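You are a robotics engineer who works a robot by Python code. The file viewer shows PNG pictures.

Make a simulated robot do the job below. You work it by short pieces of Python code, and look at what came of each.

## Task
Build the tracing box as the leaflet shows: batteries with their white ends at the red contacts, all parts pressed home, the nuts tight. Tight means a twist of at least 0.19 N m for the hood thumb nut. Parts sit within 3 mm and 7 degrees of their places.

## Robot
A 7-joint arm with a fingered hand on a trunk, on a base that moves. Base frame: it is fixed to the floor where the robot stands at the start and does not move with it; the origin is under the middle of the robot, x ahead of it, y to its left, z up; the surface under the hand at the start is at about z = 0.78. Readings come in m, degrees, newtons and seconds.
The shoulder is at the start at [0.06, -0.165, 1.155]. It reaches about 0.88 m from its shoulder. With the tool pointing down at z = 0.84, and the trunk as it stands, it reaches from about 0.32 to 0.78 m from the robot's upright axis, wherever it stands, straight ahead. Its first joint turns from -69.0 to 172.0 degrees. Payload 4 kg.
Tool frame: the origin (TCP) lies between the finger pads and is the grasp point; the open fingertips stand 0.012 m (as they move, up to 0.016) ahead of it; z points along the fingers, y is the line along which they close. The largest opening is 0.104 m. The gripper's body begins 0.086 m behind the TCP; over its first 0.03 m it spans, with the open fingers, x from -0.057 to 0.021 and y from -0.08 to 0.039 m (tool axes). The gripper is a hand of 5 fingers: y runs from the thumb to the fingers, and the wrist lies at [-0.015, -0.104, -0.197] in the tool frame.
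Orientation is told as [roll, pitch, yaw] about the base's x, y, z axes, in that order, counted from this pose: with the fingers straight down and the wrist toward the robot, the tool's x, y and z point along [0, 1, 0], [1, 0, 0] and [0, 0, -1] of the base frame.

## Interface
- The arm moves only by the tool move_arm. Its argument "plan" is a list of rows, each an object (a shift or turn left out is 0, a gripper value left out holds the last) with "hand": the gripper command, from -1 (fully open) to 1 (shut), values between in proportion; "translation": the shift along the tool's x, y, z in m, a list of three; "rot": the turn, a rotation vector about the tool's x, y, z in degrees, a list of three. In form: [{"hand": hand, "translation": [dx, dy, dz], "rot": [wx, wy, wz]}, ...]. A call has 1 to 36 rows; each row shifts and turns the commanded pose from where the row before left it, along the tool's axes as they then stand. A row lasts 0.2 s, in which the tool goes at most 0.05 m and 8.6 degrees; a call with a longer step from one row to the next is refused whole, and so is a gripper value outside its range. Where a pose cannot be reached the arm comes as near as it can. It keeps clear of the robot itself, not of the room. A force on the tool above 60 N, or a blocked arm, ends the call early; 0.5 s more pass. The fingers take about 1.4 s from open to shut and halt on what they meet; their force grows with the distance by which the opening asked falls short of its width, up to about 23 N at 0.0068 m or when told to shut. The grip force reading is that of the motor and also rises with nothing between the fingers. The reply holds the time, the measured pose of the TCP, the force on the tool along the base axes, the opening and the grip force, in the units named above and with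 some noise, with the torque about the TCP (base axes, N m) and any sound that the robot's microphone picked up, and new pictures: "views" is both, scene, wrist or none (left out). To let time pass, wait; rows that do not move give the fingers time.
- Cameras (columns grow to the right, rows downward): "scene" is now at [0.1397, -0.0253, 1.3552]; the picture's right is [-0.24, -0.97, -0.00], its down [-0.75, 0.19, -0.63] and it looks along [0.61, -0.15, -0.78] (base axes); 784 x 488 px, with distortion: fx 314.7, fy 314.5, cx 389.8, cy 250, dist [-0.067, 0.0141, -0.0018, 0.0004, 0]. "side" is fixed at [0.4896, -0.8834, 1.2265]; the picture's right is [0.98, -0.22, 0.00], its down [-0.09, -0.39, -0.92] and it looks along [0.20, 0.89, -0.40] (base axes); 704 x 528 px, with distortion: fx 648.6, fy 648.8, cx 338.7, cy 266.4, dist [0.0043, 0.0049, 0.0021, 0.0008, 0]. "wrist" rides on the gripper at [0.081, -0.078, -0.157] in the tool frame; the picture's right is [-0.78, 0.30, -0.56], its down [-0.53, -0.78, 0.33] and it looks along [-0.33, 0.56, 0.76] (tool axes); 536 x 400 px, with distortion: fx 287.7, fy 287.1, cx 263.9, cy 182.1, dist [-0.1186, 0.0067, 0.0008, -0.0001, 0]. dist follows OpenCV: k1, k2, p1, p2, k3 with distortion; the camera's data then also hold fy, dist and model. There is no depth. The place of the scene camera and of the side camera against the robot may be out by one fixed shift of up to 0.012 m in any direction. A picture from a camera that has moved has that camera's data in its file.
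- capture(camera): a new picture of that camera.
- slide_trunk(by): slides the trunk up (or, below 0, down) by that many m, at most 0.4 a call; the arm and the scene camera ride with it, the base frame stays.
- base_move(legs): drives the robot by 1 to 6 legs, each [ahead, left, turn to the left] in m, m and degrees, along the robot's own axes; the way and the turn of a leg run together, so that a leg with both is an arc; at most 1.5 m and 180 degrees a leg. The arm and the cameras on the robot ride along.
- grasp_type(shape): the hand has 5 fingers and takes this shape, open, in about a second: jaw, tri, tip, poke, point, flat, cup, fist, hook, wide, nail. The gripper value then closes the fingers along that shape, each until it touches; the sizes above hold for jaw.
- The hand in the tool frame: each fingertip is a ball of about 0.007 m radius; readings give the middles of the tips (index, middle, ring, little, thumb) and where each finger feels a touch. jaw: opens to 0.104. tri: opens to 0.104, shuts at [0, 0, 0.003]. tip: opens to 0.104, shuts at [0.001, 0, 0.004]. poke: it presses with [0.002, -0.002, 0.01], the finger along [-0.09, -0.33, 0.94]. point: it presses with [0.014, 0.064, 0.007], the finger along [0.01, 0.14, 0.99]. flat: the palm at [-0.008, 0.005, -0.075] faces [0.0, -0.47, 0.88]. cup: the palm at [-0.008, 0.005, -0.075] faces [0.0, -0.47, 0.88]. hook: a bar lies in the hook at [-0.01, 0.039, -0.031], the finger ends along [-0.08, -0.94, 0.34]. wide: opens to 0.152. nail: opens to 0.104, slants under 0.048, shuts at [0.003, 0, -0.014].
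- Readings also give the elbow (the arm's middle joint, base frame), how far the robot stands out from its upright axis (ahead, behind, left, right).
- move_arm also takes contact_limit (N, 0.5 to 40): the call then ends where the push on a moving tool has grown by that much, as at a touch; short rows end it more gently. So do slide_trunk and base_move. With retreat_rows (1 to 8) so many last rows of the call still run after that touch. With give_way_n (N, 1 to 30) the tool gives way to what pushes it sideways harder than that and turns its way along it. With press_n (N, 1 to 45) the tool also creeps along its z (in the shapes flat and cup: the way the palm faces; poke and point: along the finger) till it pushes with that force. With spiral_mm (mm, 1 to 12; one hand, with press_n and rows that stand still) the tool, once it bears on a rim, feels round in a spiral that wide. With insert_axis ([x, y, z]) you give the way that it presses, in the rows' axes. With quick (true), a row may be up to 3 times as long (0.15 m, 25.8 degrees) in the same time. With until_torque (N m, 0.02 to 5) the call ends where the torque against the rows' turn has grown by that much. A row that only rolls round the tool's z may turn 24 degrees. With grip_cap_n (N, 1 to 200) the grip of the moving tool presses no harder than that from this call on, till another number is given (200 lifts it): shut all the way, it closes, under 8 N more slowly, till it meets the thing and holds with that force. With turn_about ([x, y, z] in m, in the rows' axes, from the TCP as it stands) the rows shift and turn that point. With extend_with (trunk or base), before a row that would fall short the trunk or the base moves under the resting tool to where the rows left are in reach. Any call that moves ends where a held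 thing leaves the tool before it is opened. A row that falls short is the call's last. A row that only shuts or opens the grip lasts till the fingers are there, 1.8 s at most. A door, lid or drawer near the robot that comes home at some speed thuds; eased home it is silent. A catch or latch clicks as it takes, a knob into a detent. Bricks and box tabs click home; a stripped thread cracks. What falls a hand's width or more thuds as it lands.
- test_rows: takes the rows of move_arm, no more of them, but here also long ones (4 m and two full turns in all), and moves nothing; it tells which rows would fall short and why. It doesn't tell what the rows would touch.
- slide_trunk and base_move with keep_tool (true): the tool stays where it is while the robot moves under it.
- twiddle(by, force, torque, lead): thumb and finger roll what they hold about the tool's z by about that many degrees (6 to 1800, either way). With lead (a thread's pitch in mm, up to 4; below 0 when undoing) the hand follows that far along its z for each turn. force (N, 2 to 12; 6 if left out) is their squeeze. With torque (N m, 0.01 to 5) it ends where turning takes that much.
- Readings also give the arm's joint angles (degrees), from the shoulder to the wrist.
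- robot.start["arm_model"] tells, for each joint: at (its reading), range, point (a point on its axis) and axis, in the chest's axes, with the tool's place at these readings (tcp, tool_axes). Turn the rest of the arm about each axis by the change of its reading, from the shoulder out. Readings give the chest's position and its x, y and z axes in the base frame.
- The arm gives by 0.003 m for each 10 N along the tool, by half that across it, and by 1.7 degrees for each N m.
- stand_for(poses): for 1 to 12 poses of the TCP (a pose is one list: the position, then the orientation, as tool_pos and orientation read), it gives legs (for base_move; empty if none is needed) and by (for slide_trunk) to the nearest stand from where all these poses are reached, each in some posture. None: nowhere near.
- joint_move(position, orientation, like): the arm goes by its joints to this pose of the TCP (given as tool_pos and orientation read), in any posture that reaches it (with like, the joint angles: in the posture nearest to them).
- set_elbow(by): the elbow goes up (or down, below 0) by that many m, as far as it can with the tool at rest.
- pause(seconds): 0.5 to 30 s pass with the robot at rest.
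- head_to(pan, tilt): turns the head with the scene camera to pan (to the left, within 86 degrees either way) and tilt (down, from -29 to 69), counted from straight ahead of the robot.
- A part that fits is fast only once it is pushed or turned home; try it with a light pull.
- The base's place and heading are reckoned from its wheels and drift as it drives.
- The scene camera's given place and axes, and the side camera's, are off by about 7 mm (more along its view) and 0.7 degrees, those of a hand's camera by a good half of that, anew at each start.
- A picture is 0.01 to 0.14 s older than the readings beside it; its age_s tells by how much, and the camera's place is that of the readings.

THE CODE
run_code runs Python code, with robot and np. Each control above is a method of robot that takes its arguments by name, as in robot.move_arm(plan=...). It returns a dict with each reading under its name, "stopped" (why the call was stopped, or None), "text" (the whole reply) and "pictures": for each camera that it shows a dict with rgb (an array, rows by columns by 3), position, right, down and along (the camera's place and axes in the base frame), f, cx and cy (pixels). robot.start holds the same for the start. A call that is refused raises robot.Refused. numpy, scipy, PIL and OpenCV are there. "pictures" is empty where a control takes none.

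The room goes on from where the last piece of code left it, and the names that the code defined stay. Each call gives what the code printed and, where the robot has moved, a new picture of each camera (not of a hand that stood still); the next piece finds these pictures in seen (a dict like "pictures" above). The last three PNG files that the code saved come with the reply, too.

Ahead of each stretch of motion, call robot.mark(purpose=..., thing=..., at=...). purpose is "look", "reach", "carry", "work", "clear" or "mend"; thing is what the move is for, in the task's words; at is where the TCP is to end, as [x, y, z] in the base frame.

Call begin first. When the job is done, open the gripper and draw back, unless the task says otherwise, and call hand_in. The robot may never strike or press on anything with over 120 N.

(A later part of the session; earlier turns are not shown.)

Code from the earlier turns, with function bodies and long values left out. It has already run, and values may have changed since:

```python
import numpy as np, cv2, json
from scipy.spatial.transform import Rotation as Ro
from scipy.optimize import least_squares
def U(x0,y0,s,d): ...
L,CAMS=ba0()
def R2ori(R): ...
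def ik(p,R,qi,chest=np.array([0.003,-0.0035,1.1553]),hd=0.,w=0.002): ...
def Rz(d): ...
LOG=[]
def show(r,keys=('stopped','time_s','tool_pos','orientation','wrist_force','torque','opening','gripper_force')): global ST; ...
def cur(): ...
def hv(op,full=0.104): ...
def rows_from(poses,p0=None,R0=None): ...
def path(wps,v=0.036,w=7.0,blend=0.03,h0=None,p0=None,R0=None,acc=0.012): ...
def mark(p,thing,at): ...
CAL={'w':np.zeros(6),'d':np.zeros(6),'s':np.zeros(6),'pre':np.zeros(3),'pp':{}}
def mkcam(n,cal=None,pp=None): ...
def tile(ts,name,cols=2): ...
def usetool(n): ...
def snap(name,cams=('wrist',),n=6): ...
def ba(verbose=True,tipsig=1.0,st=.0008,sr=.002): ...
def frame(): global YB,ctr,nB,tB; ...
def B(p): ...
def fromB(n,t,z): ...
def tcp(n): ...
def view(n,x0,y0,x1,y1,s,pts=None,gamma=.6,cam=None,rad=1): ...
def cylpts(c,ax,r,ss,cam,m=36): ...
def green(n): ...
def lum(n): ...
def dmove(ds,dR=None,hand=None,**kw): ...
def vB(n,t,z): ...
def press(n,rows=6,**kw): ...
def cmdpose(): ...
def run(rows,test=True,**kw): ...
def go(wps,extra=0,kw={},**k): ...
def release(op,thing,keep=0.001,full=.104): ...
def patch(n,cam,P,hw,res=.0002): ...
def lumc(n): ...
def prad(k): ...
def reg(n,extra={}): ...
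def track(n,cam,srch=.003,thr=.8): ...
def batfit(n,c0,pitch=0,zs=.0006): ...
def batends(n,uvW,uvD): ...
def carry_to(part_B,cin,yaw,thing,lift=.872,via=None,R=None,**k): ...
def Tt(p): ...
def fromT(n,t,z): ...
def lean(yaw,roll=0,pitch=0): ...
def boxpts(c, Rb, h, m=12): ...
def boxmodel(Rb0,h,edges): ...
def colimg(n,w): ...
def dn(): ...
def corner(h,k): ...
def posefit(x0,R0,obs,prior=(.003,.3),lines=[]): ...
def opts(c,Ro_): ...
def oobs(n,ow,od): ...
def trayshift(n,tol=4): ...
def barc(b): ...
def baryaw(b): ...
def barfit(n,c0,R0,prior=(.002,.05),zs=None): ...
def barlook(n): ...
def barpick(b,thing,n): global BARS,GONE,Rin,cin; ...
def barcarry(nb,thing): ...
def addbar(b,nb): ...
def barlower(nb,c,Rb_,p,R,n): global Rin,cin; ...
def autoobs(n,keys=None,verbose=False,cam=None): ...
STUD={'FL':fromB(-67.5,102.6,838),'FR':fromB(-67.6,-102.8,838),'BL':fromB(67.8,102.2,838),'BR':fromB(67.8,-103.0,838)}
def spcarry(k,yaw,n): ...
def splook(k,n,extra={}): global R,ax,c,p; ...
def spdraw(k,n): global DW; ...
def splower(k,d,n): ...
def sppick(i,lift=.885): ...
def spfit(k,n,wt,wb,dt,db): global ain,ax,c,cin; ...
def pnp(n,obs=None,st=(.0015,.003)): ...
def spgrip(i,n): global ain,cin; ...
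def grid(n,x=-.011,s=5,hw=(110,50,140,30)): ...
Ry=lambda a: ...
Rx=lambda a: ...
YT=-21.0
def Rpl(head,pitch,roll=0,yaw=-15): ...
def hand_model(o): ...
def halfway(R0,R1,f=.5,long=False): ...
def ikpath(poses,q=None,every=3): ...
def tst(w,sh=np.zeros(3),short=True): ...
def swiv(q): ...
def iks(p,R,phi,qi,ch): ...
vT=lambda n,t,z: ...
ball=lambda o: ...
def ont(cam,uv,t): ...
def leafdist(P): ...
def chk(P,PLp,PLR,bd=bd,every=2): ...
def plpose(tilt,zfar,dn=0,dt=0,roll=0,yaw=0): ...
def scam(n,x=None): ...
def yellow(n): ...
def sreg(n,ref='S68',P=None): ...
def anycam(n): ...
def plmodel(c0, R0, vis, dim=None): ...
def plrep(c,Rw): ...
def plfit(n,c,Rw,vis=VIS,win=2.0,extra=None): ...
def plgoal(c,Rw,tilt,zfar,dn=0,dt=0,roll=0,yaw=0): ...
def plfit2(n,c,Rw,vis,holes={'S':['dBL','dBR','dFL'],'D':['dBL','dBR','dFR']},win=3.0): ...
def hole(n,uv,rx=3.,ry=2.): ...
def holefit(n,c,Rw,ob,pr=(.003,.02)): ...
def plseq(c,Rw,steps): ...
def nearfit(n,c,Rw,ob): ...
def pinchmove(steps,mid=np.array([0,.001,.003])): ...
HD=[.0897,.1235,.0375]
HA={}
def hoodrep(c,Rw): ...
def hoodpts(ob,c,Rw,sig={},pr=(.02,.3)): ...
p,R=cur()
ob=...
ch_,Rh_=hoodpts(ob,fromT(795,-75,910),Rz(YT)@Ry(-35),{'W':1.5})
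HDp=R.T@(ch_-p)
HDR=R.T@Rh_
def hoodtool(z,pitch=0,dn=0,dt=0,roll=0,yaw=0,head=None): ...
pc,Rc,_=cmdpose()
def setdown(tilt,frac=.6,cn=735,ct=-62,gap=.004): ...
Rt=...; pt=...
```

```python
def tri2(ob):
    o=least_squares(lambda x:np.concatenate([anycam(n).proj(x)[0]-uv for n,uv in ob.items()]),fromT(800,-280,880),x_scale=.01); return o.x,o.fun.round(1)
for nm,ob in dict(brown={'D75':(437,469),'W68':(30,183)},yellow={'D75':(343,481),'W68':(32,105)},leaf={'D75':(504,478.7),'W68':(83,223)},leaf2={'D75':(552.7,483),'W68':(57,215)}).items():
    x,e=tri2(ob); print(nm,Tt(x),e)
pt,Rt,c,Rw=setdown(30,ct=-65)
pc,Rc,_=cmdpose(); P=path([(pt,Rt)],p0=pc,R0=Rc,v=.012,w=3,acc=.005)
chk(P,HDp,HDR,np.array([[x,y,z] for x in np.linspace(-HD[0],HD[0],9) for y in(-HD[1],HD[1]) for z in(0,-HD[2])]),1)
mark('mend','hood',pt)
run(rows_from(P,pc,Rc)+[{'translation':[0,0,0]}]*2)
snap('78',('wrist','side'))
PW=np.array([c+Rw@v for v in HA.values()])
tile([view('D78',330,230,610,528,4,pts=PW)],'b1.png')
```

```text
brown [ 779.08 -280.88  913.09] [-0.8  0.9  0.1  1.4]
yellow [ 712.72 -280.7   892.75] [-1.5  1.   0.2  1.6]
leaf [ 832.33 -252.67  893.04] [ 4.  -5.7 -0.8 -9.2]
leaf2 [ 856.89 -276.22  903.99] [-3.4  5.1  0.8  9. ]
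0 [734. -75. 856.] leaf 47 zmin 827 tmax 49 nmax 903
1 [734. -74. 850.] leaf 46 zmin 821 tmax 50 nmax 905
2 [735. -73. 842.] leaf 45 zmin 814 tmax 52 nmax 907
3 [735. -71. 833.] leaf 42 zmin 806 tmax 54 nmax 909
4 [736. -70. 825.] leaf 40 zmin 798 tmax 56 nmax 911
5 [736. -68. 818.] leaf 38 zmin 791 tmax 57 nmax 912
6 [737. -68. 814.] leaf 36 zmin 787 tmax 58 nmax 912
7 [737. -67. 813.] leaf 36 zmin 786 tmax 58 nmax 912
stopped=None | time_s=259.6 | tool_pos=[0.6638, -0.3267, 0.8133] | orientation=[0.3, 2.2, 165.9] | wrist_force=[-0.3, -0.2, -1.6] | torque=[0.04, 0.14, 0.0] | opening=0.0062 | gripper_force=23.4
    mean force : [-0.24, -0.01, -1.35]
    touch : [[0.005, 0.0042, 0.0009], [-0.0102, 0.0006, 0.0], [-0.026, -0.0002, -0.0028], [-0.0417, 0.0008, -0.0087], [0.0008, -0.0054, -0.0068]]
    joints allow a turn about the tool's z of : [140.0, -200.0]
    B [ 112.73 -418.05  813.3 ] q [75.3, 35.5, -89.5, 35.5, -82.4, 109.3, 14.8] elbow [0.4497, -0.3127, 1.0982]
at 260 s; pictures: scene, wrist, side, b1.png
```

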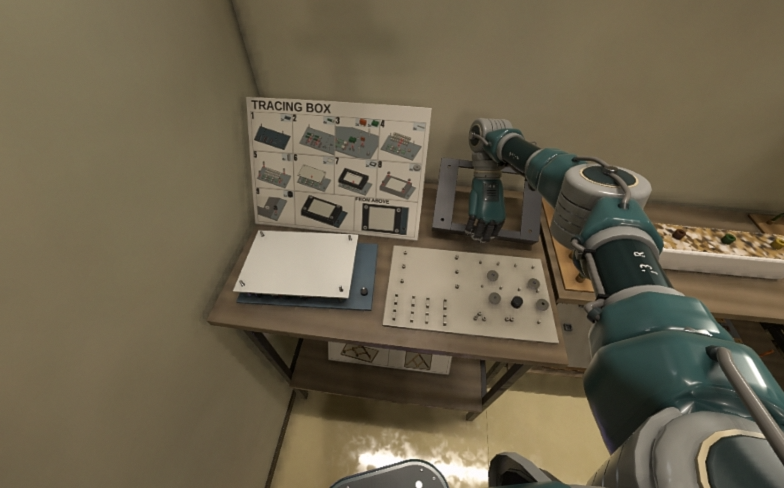

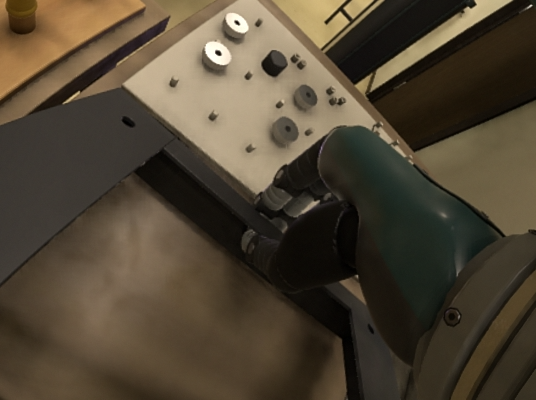

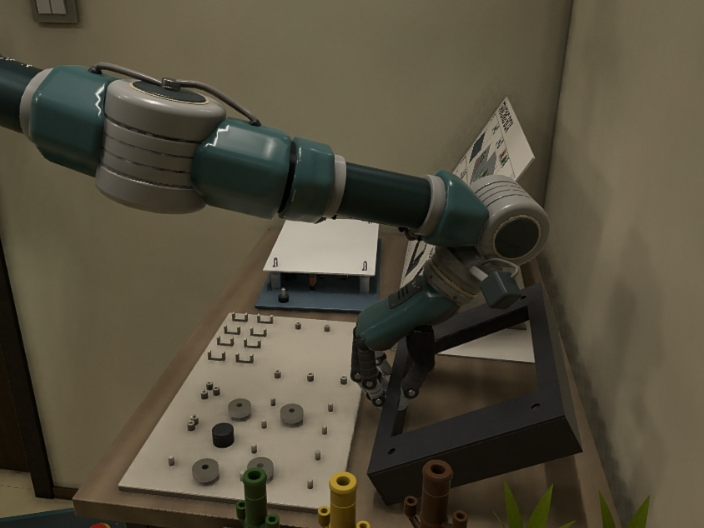

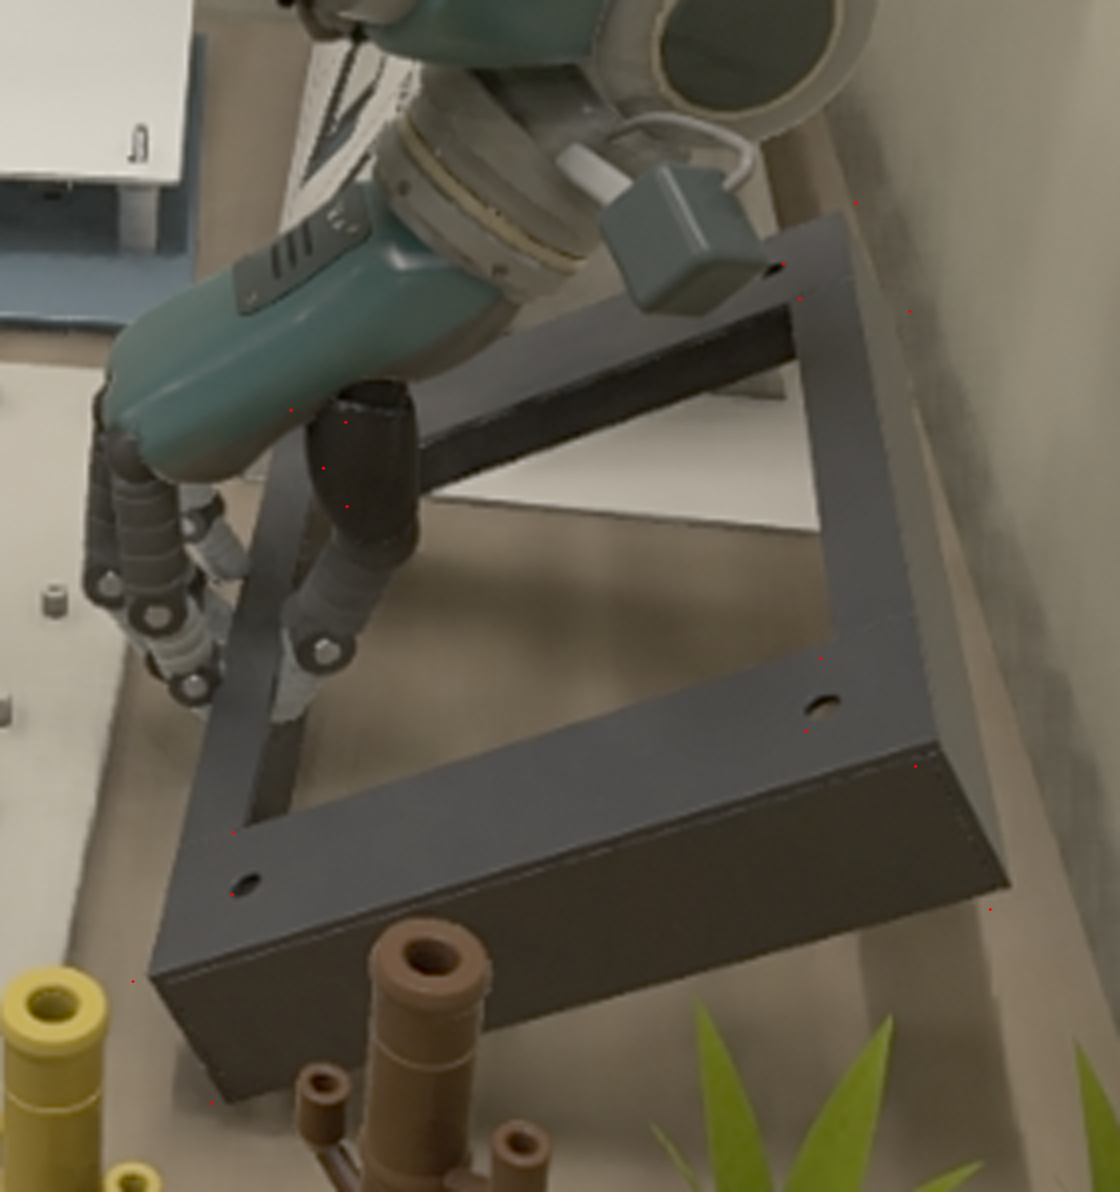

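```python
pc,Rc,_=cmdpose(); st=lambda n,z:[float(v) for v in Rc.T@vT(n,0,z)]
rows=[]
for o in (.004,.0072,.0104,.0136):
    rows+=[{'hand':hv(o),'translation':st(1.5,.4)},{'translation':st(0,0)}]
run(rows,test=False); print(ST['fingertips'])
snap('79',('wrist','side'))
tile([view('D79',330,260,610,528,4)],'b1.png')
```

```text
stopped=None | time_s=261.5 | tool_pos=[0.6705, -0.3295, 0.8122] | orientation=[0.2, 1.7, 166.0] | wrist_force=[-0.1, 0.3, -2.0] | torque=[0.05, 0.15, -0.01] | opening=0.0151 | gripper_force=0.0
    touch : [[0.0052, 0.0062, 0.0041], [-0.0106, 0.0045, 0.0046], [-0.0258, 0.0036, 0.0012], None, [-0.0005, -0.014, -0.0126]]
    joints allow a turn about the tool's z of : [140.0, -200.0]
    B [ 119.96 -418.74  812.2 ] q [75.6, 32.6, -90.0, 29.5, -83.1, 110.3, 11.2] elbow [0.4559, -0.2993, 1.0957]
[[0.004, 0.0119, 0.0032], [-0.012, 0.0103, 0.0032], [-0.0272, 0.0088, -0.0001], [-0.0417, 0.0075, -0.0131], [-0.0002, -0.0129, 0.0007]]
at 262 s; pictures: scene, wrist, side, b1.png
```

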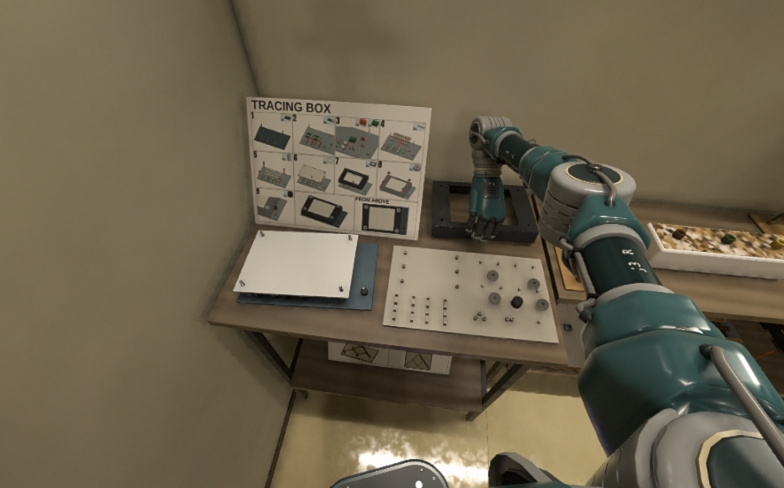

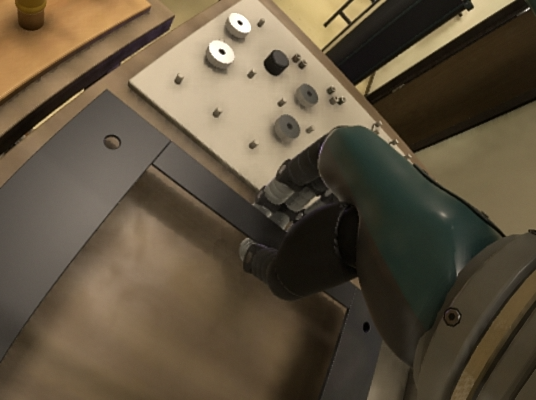

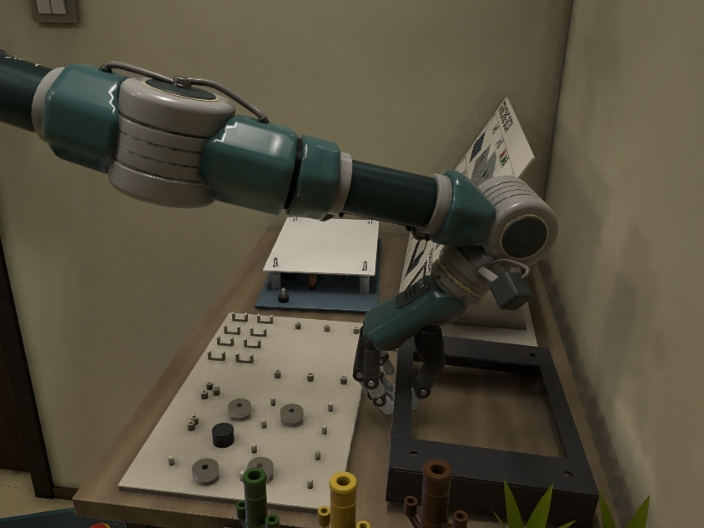

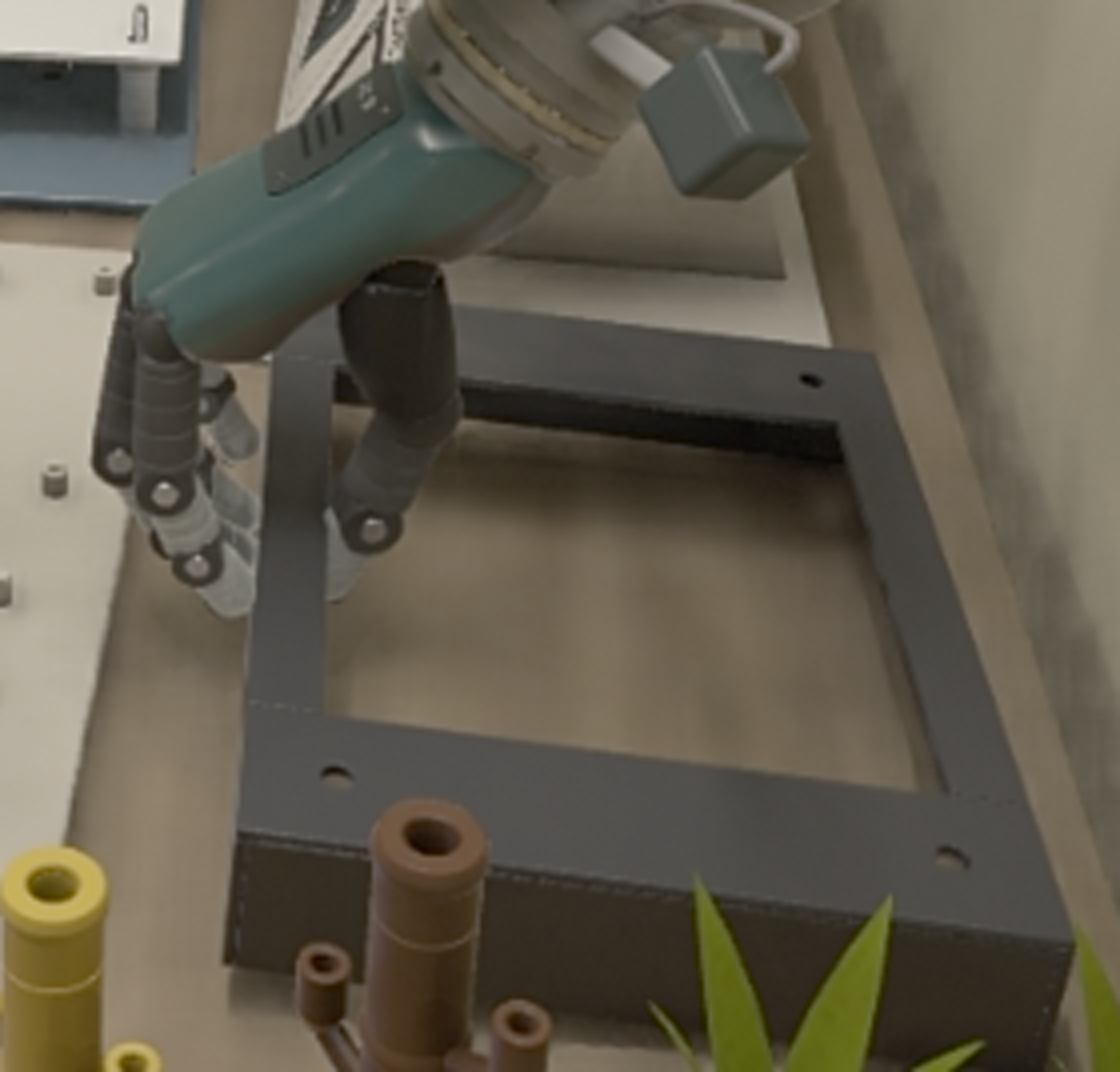

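```python
ob={'D79':U(330,260,4,dict(oFR=(239,830),oBR=(1074,943),oBL=(874,351),bFR=(224,963),hFR=(337,776),hBR=(952,857),hBL=(811,379),wBL=(836,420),wBR=(950,795),wFR=(324,713)))}
ch_,Rh_=hoodpts(ob,fromT(830,-65,826),Rz(YT))
print(Tt(ch_),Ro.from_matrix(Rz(YT).T@Rh_).as_euler('ZYX',degrees=True))
for k in('bFL','bFR','bBL','bBR'): print(k,Tt(ch_+Rh_@HA[k]))
p,R=cur()
for f in ST['fingertips']+[[0,0,0]]: print((Rh_.T@(p+R@np.array(f)-ch_)*1e3).round(1))
```

```text
D79 {'oFR': [-0.2, -0.4], 'oBR': [0.3, -1.1], 'oBL': [-0.0, 0.1], 'bFR': [-0.1, -0.8], 'hFR': [0.3, 0.9], 'hBR': [-0.0, 0.5], 'hBL': [-0.1, -0.2], 'wBL': [0.3, 0.4], 'wBR': [-0.1, -0.6], 'wFR': [-0.4, 0.0]}
centre [ 204.19 -419.72  825.68] yaw,pitch(far down),roll(left up) [-2.2   2.97 -0.54]
   FL hole(under)-stud [ 207.61 -416.81  -12.25]  skirt [ 117.41 -293.15  791.73]
   FR hole(under)-stud [ 199.88 -417.25  -10.33]  skirt [ 108.03 -539.96  794.04]
   BL hole(under)-stud [ 208.03 -421.63  -19.3 ]  skirt [ 296.43 -300.04  782.43]
   BR hole(under)-stud [ 200.2  -422.28  -17.37]  skirt [ 287.05 -546.85  784.74]
[828.16 -62.76 825.68] [ 1.5778  2.9711 -0.5363]
bFL [733.22  57.82 791.73]
bFR [ 740.14 -189.07  794.04]
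bBL [912.31  62.75 782.43]
bBR [ 919.23 -184.14  784.74]
[-94.6  -7.2 -22. ]
[-94.5   8.9 -21.9]
[-94.7  24.2 -18.4]
[-95.8  38.6  -5.4]
[-70.6  -0.7 -17.5]
[-83.4  -2.1 -17.9]
at 262 s; pictures: none, as the robot has not moved
```

```python
pc,Rc,_=cmdpose()
Rh=Rpl(YT+1.6,78,0,0); g=fromT(746.3,-65,817.2)
poses=[(pc+vT(0,0,-2),Rc,None),(pc+vT(0,0,-5),Rc,hv(.0168)),(pc+vT(0,0,-6),Rc,hv(.020)),(pc+vT(1,0,-6),Rc,hv(.024)),(pc+vT(2,0,-4),Rc,hv(.029))]
poses+=[(a,b,None) for a,b,_ in path([(g,Rh)],p0=poses[-1][0],R0=Rc,w=4,acc=.01)]
run(rows_from(poses,pc,Rc)+[{'translation':[0,0,0]}]*2); print(ST['fingertips'])
snap('80',('wrist','side'))
tile([view('D80',330,280,610,528,4),view('W80',60,20,400,360,2.5)],'b1.png')
```

```text
stopped=None | time_s=264.6 | tool_pos=[0.674, -0.3268, 0.8166] | orientation=[0.2, 11.8, 160.5] | wrist_force=[-0.4, -0.6, -0.1] | torque=[-0.04, 0.0, 0.03] | opening=0.0286 | gripper_force=0.0
    mean force : [0.21, 0.48, 0.14]
    joints allow a turn about the tool's z of : [120.0, -220.0]
    B [ 122.5  -415.12  816.6 ] q [75.5, 43.3, -87.3, 50.2, -82.7, 100.2, 26.4] elbow [0.4225, -0.3499, 1.1026]
[[0.0064, 0.0219, 0.0047], [-0.0114, 0.0215, 0.0043], [-0.027, 0.0215, 0.0002], [-0.042, 0.0247, -0.0125], [0.0004, -0.0232, 0.0035]]
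at 265 s; pictures: scene, wrist, side, b1.png
```

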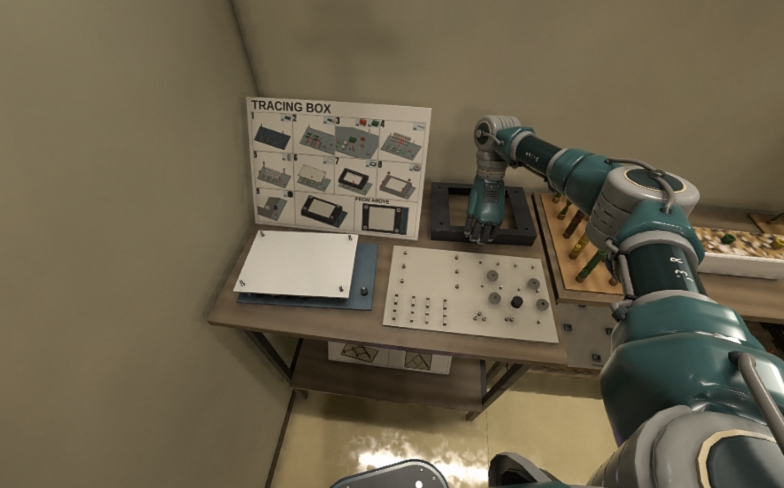

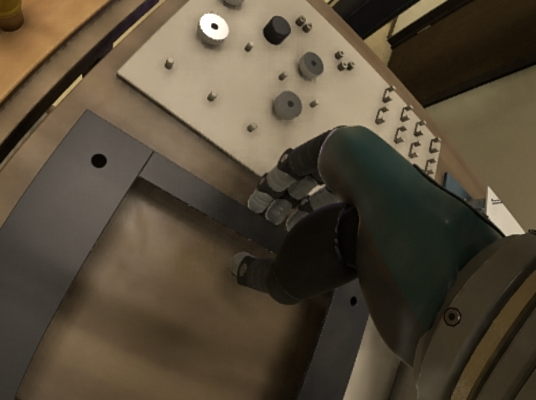

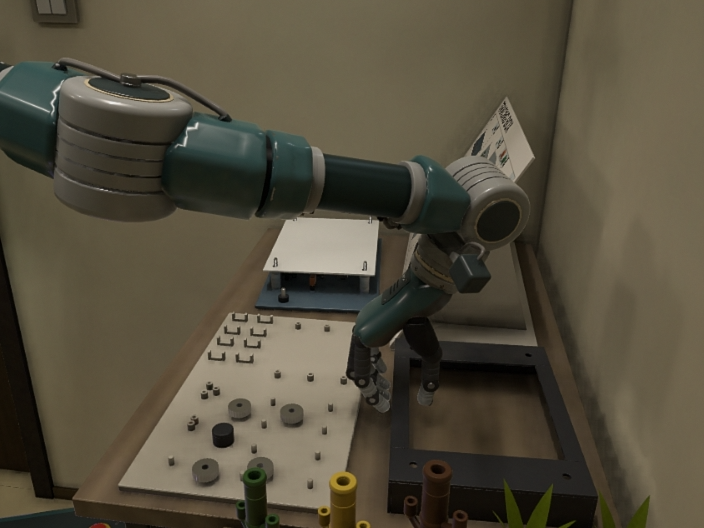

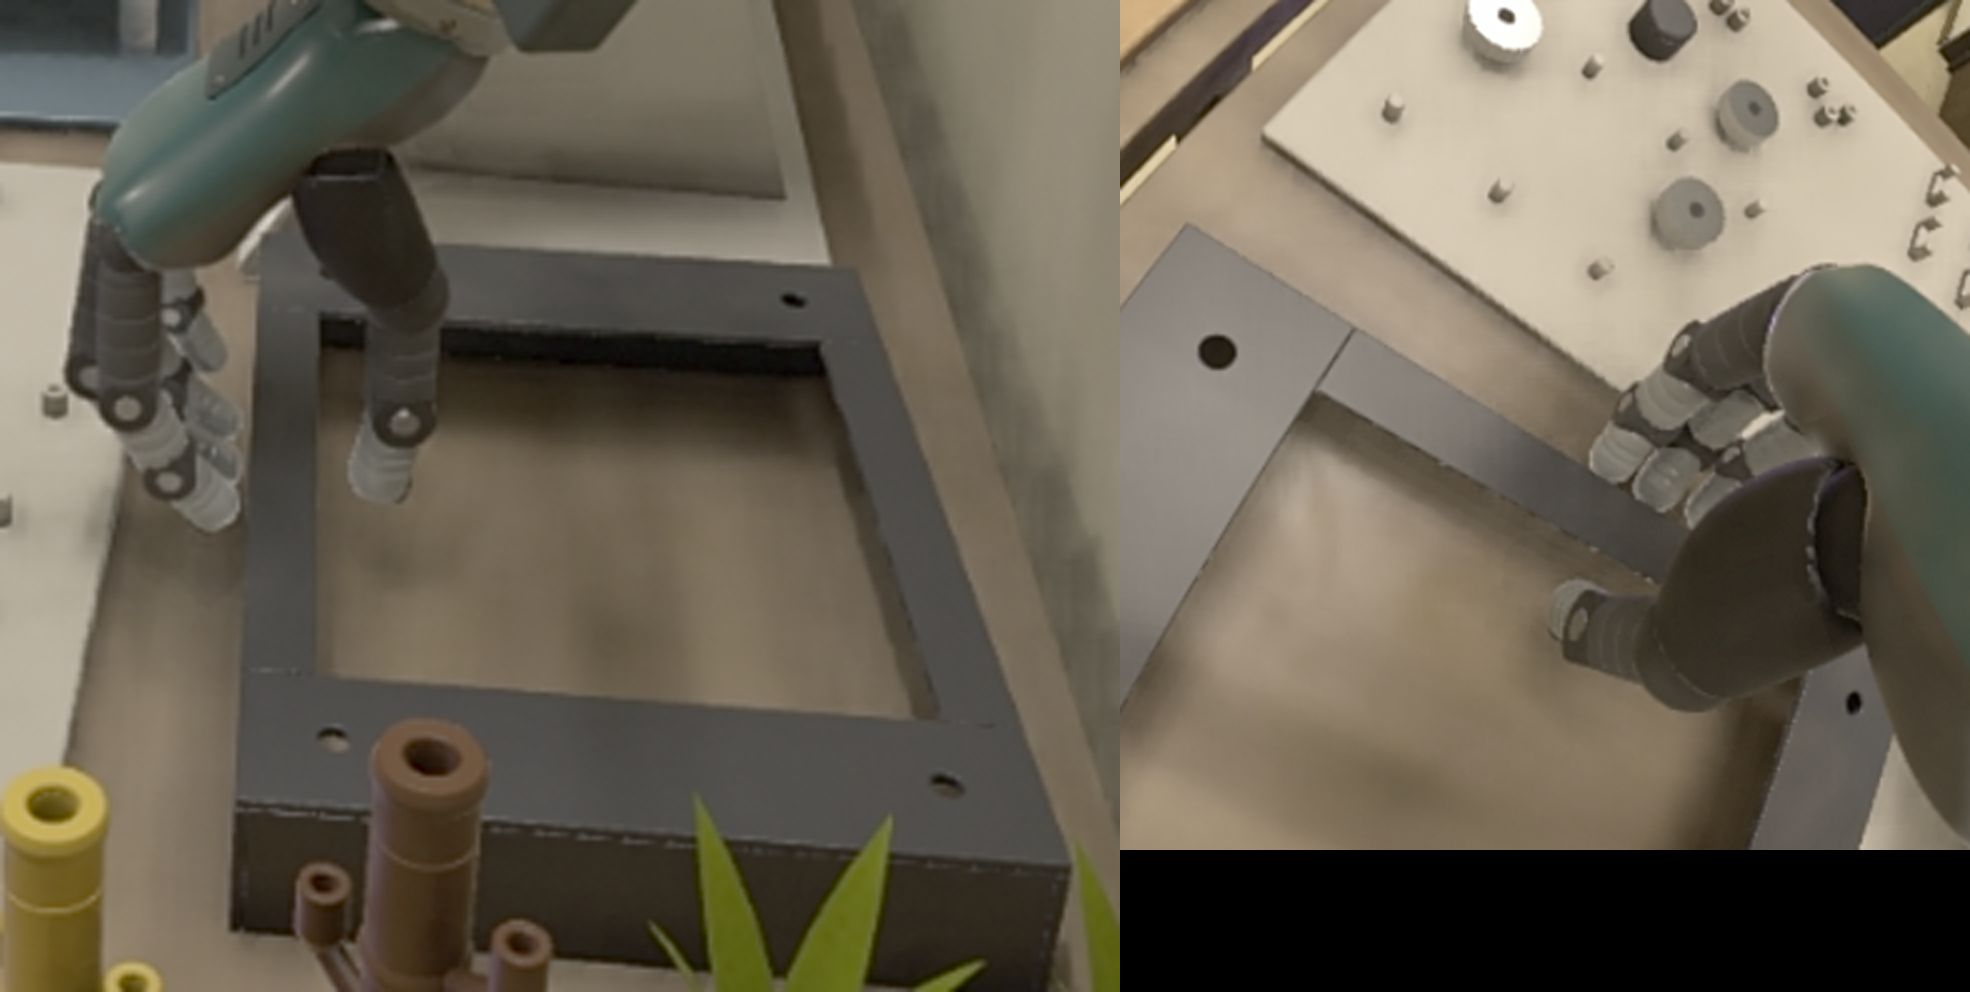

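```python
obD=U(330,280,4,dict(oFR=(236,798),oBR=(1071,862),oBL=(856,269),hFR=(333,738),hBR=(947,784),hBL=(793,299),wBL=(819,341),wBR=(942,721),wFR=(314,673),wFL=(319,312)))
cam=mkcam('D80')
def f(x):
    Rw=Rz(YT+x[2]); c=fromT(x[0],x[1],819.5); return np.concatenate([(cam.proj(c+Rw@HA[h])[0]-uv)/(1 if h[0]=='h' else 2) for h,uv in obD.items()])
o=least_squares(f,[828,-62,2.]); print(o.x,o.fun.round(1)); hx=o.x; Rh_=Rz(YT+hx[2]); ch_=fromT(hx[0],hx[1],819.5)
for k in('hFL','hFR','hBL','hBR'): L[k]=ch_+Rh_@HA[k]
ex={'hFR':hole('W80',(99,161),11,11),'hFL':hole('W80',(353.5,301),6,6)}
ex.update(U(60,20,2.5,dict(pg2=(1604-1120,264),pg1=(1757-1120,207),pg3=(1502-1120,186),pg4=(1396-1120,103),n2=(1697-1120,209),n1=(1755-1120,107),n4=(1507-1120,16))))
print({k:(mkcam('W80').proj(L[k])[0]-v).round(1).tolist() for k,v in ex.items()})
ex.pop('pg1')
CAL['pp']['W80'],e=pnp('W80',ex); p,R=tcp('W80'); print(e,CAL['pp']['W80']*1e3,Tt(p))
print({k:(mkcam('W80').proj(L[k])[0]-v).round(1).tolist() for k,v in ex.items()})
for f_ in ST['fingertips']+[[0,0,0]]: print((Rh_.T@(p+R@np.array(f_)-ch_)*1e3).round(1))
u,v=mkcam('D80').proj(p)[0].astype(int)
tile([view('D80',u-50,v-40,u+50,v+30,10,pts=np.array([p+R@np.array(f) for f in ST['fingertips']]))],'b1.png')
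```

```text
[825.6266 -62.2631   2.7787] [-0.1 -0.4 -0.  -0.2 -0.1 -0.2  0.1  0.3 -0.2  0.4  0.1 -0.1  0.2  0.1  0.  -0.5  0.3 -0.2 -0.2 -0. ]
{'hFR': [-3.2, 0.6], 'hFL': [0.8, 2.1], 'pg2': [1.1, 0.1], 'pg1': [-23.5, 52.3], 'pg3': [1.0, -1.0], 'pg4': [-0.3, -1.7], 'n2': [0.4, 0.5], 'n1': [0.8, 0.4], 'n4': [-0.4, -1.1]}
0.3303605790820825 [ 1.2632 -0.7185  2.262  -5.2873 -0.0089 -1.5309] [747.78 -63.77 818.86]
{'hFR': [-1.2, 0.2], 'hFL': [0.0, -0.1], 'pg2': [0.8, -0.1], 'pg3': [1.1, -0.7], 'pg4': [0.2, -0.7], 'n2': [-0.2, 0.4], 'n1': [0.0, 0.6], 'n4': [-0.5, 0.0]}
[-98.4  -3.7  -9.7]
[-97.7  14.1  -9.4]
[-98.2  29.7  -5.5]
[-103.5   45.     6.1]
[-54.4   1.3   0.7]
[-77.8   2.3  -0.6]
at 265 s; pictures: b1.png
```

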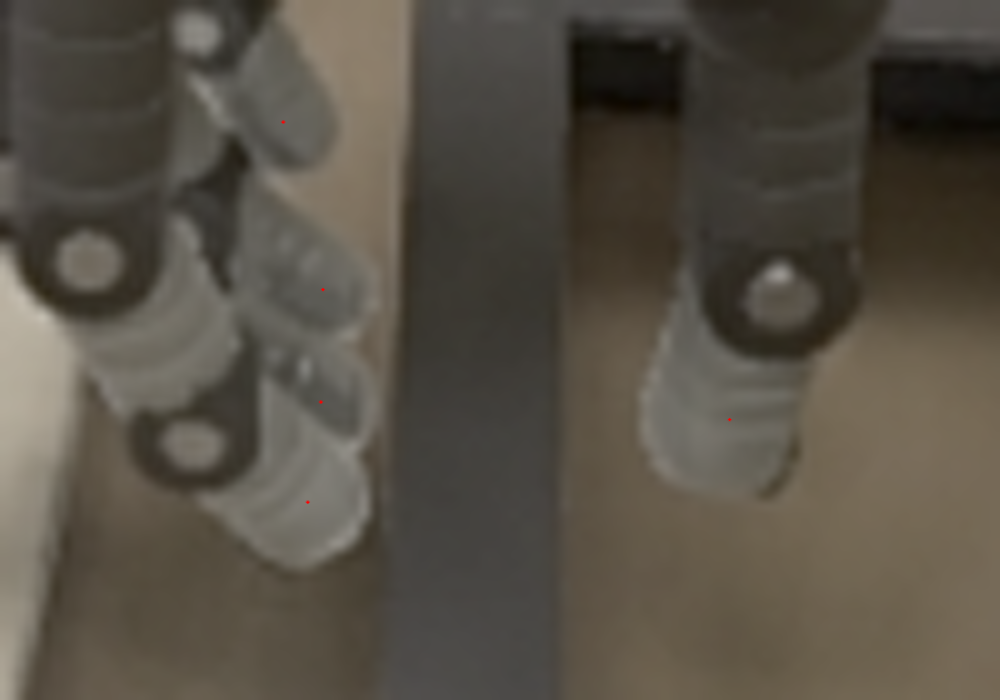

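```python
pc,Rc,_=cmdpose(); mark('reach','hood',pc+Rh_@[-.0045,-.0013,-.0024])
poses=[(pc+Rh_@[-.003,-.001,-.0015],Rz(.8)@Rc,None),(pc+Rh_@[-.0045,-.0013,-.0024],Rz(1.2)@Rc,hv(.024))]
run(rows_from(poses,pc,Rc)+[{'hand':1}],grip_cap_n=7.5); print(ST['fingertips'])
snap('81',('wrist','side'))
u,v=mkcam('D81').proj(cur()[0])[0].astype(int)
tile([view('D81',u-50,v-40,u+50,v+30,9),view('W81',200,170,320,290,6)],'b1.png')
```

```text
stopped=None | time_s=266.2 | tool_pos=[0.6695, -0.3281, 0.8151] | orientation=[0.1, 12.1, 161.9] | wrist_force=[0.1, 0.3, 0.3] | torque=[0.01, 0.0, 0.02] | opening=0.0223 | gripper_force=7.6
    touch : [[0.006, 0.0111, 0.0035], [-0.0105, 0.0108, 0.0042], [-0.0274, 0.0107, 0.001], None, [0.0013, -0.0082, -0.0004]]
    joints allow a turn about the tool's z of : [120.0, -220.0]
    B [ 118.59 -417.7   815.1 ] q [75.2, 44.4, -87.4, 52.6, -83.0, 99.6, 26.2] elbow [0.4163, -0.3547, 1.1057]
[[0.0063, 0.0167, 0.0034], [-0.0107, 0.0188, 0.0028], [-0.0276, 0.016, 0.0002], [-0.0425, 0.0154, -0.0124], [0.0018, -0.0145, 0.002]]
at 266 s; pictures: scene, wrist, side, b1.png
```

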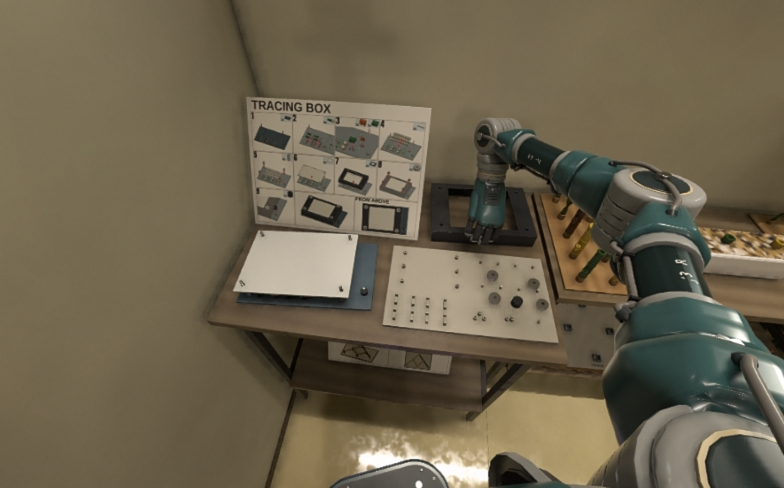

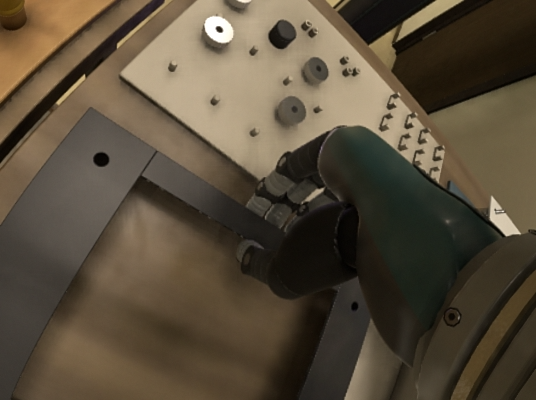

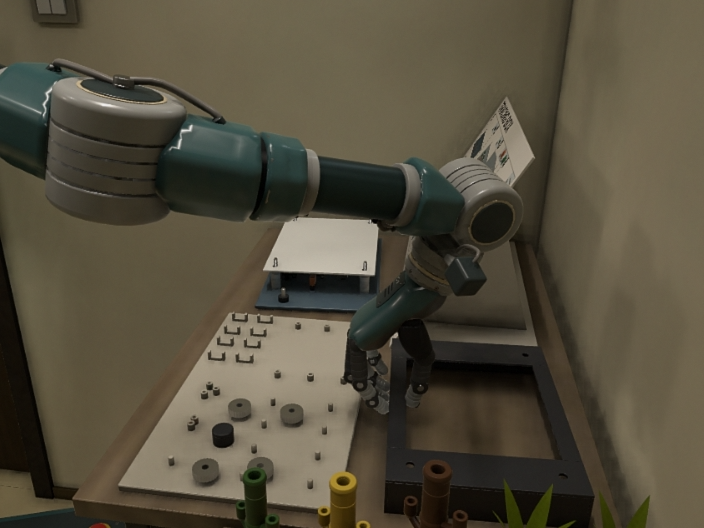

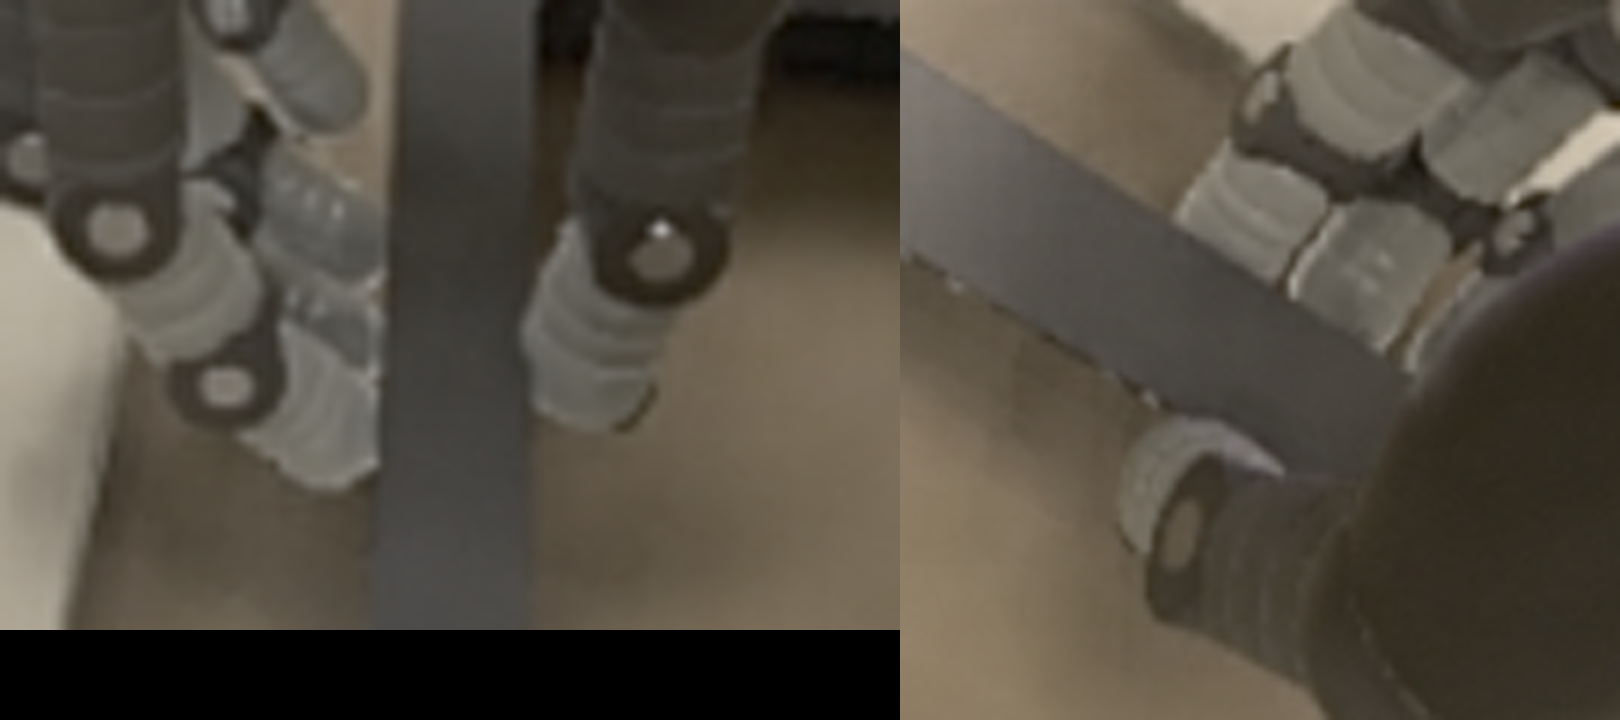

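```python
pc,Rc,_=cmdpose(); mark('carry','hood',fromB(-81,0,828))
up=lambda z:{'translation':[float(v) for v in Rc.T@vT(0,0,z)]}
run([{'hand':1},up(0),up(2),up(5),up(7),up(7),up(4),up(0),up(0)],grip_cap_n=17); print(ST['fingertips'])
snap('82',('wrist','side'))
tile([view('D82',330,260,610,528,4),view('W82',60,20,400,360,2.5)],'b1.png')
```

```text
stopped=None | time_s=268.2 | tool_pos=[0.6698, -0.3285, 0.8412] | orientation=[0.0, 11.9, 161.8] | wrist_force=[0.7, 0.4, -2.2] | torque=[0.01, 0.09, 0.01] | opening=0.0174 | gripper_force=16.9
    mean force : [-0.23, -0.09, -2.34]
    touch : [[0.0063, 0.0125, 0.0048], [-0.0104, 0.011, 0.0043], [-0.0271, 0.0095, 0.002], None, [0.0014, -0.0079, 0.0008]]
    joints allow a turn about the tool's z of : [130.0, -210.0]
    B [ 118.99 -417.99  841.2 ] q [77.3, 45.6, -86.9, 54.8, -82.6, 102.2, 27.7] elbow [0.4155, -0.3615, 1.1158]
[[0.0044, 0.0166, 0.0031], [-0.0114, 0.0161, 0.0032], [-0.0275, 0.0144, 0.0005], [-0.0431, 0.0144, -0.0118], [0.0013, -0.0132, 0.0021]]
at 268 s; pictures: scene, wrist, side, b1.png
```

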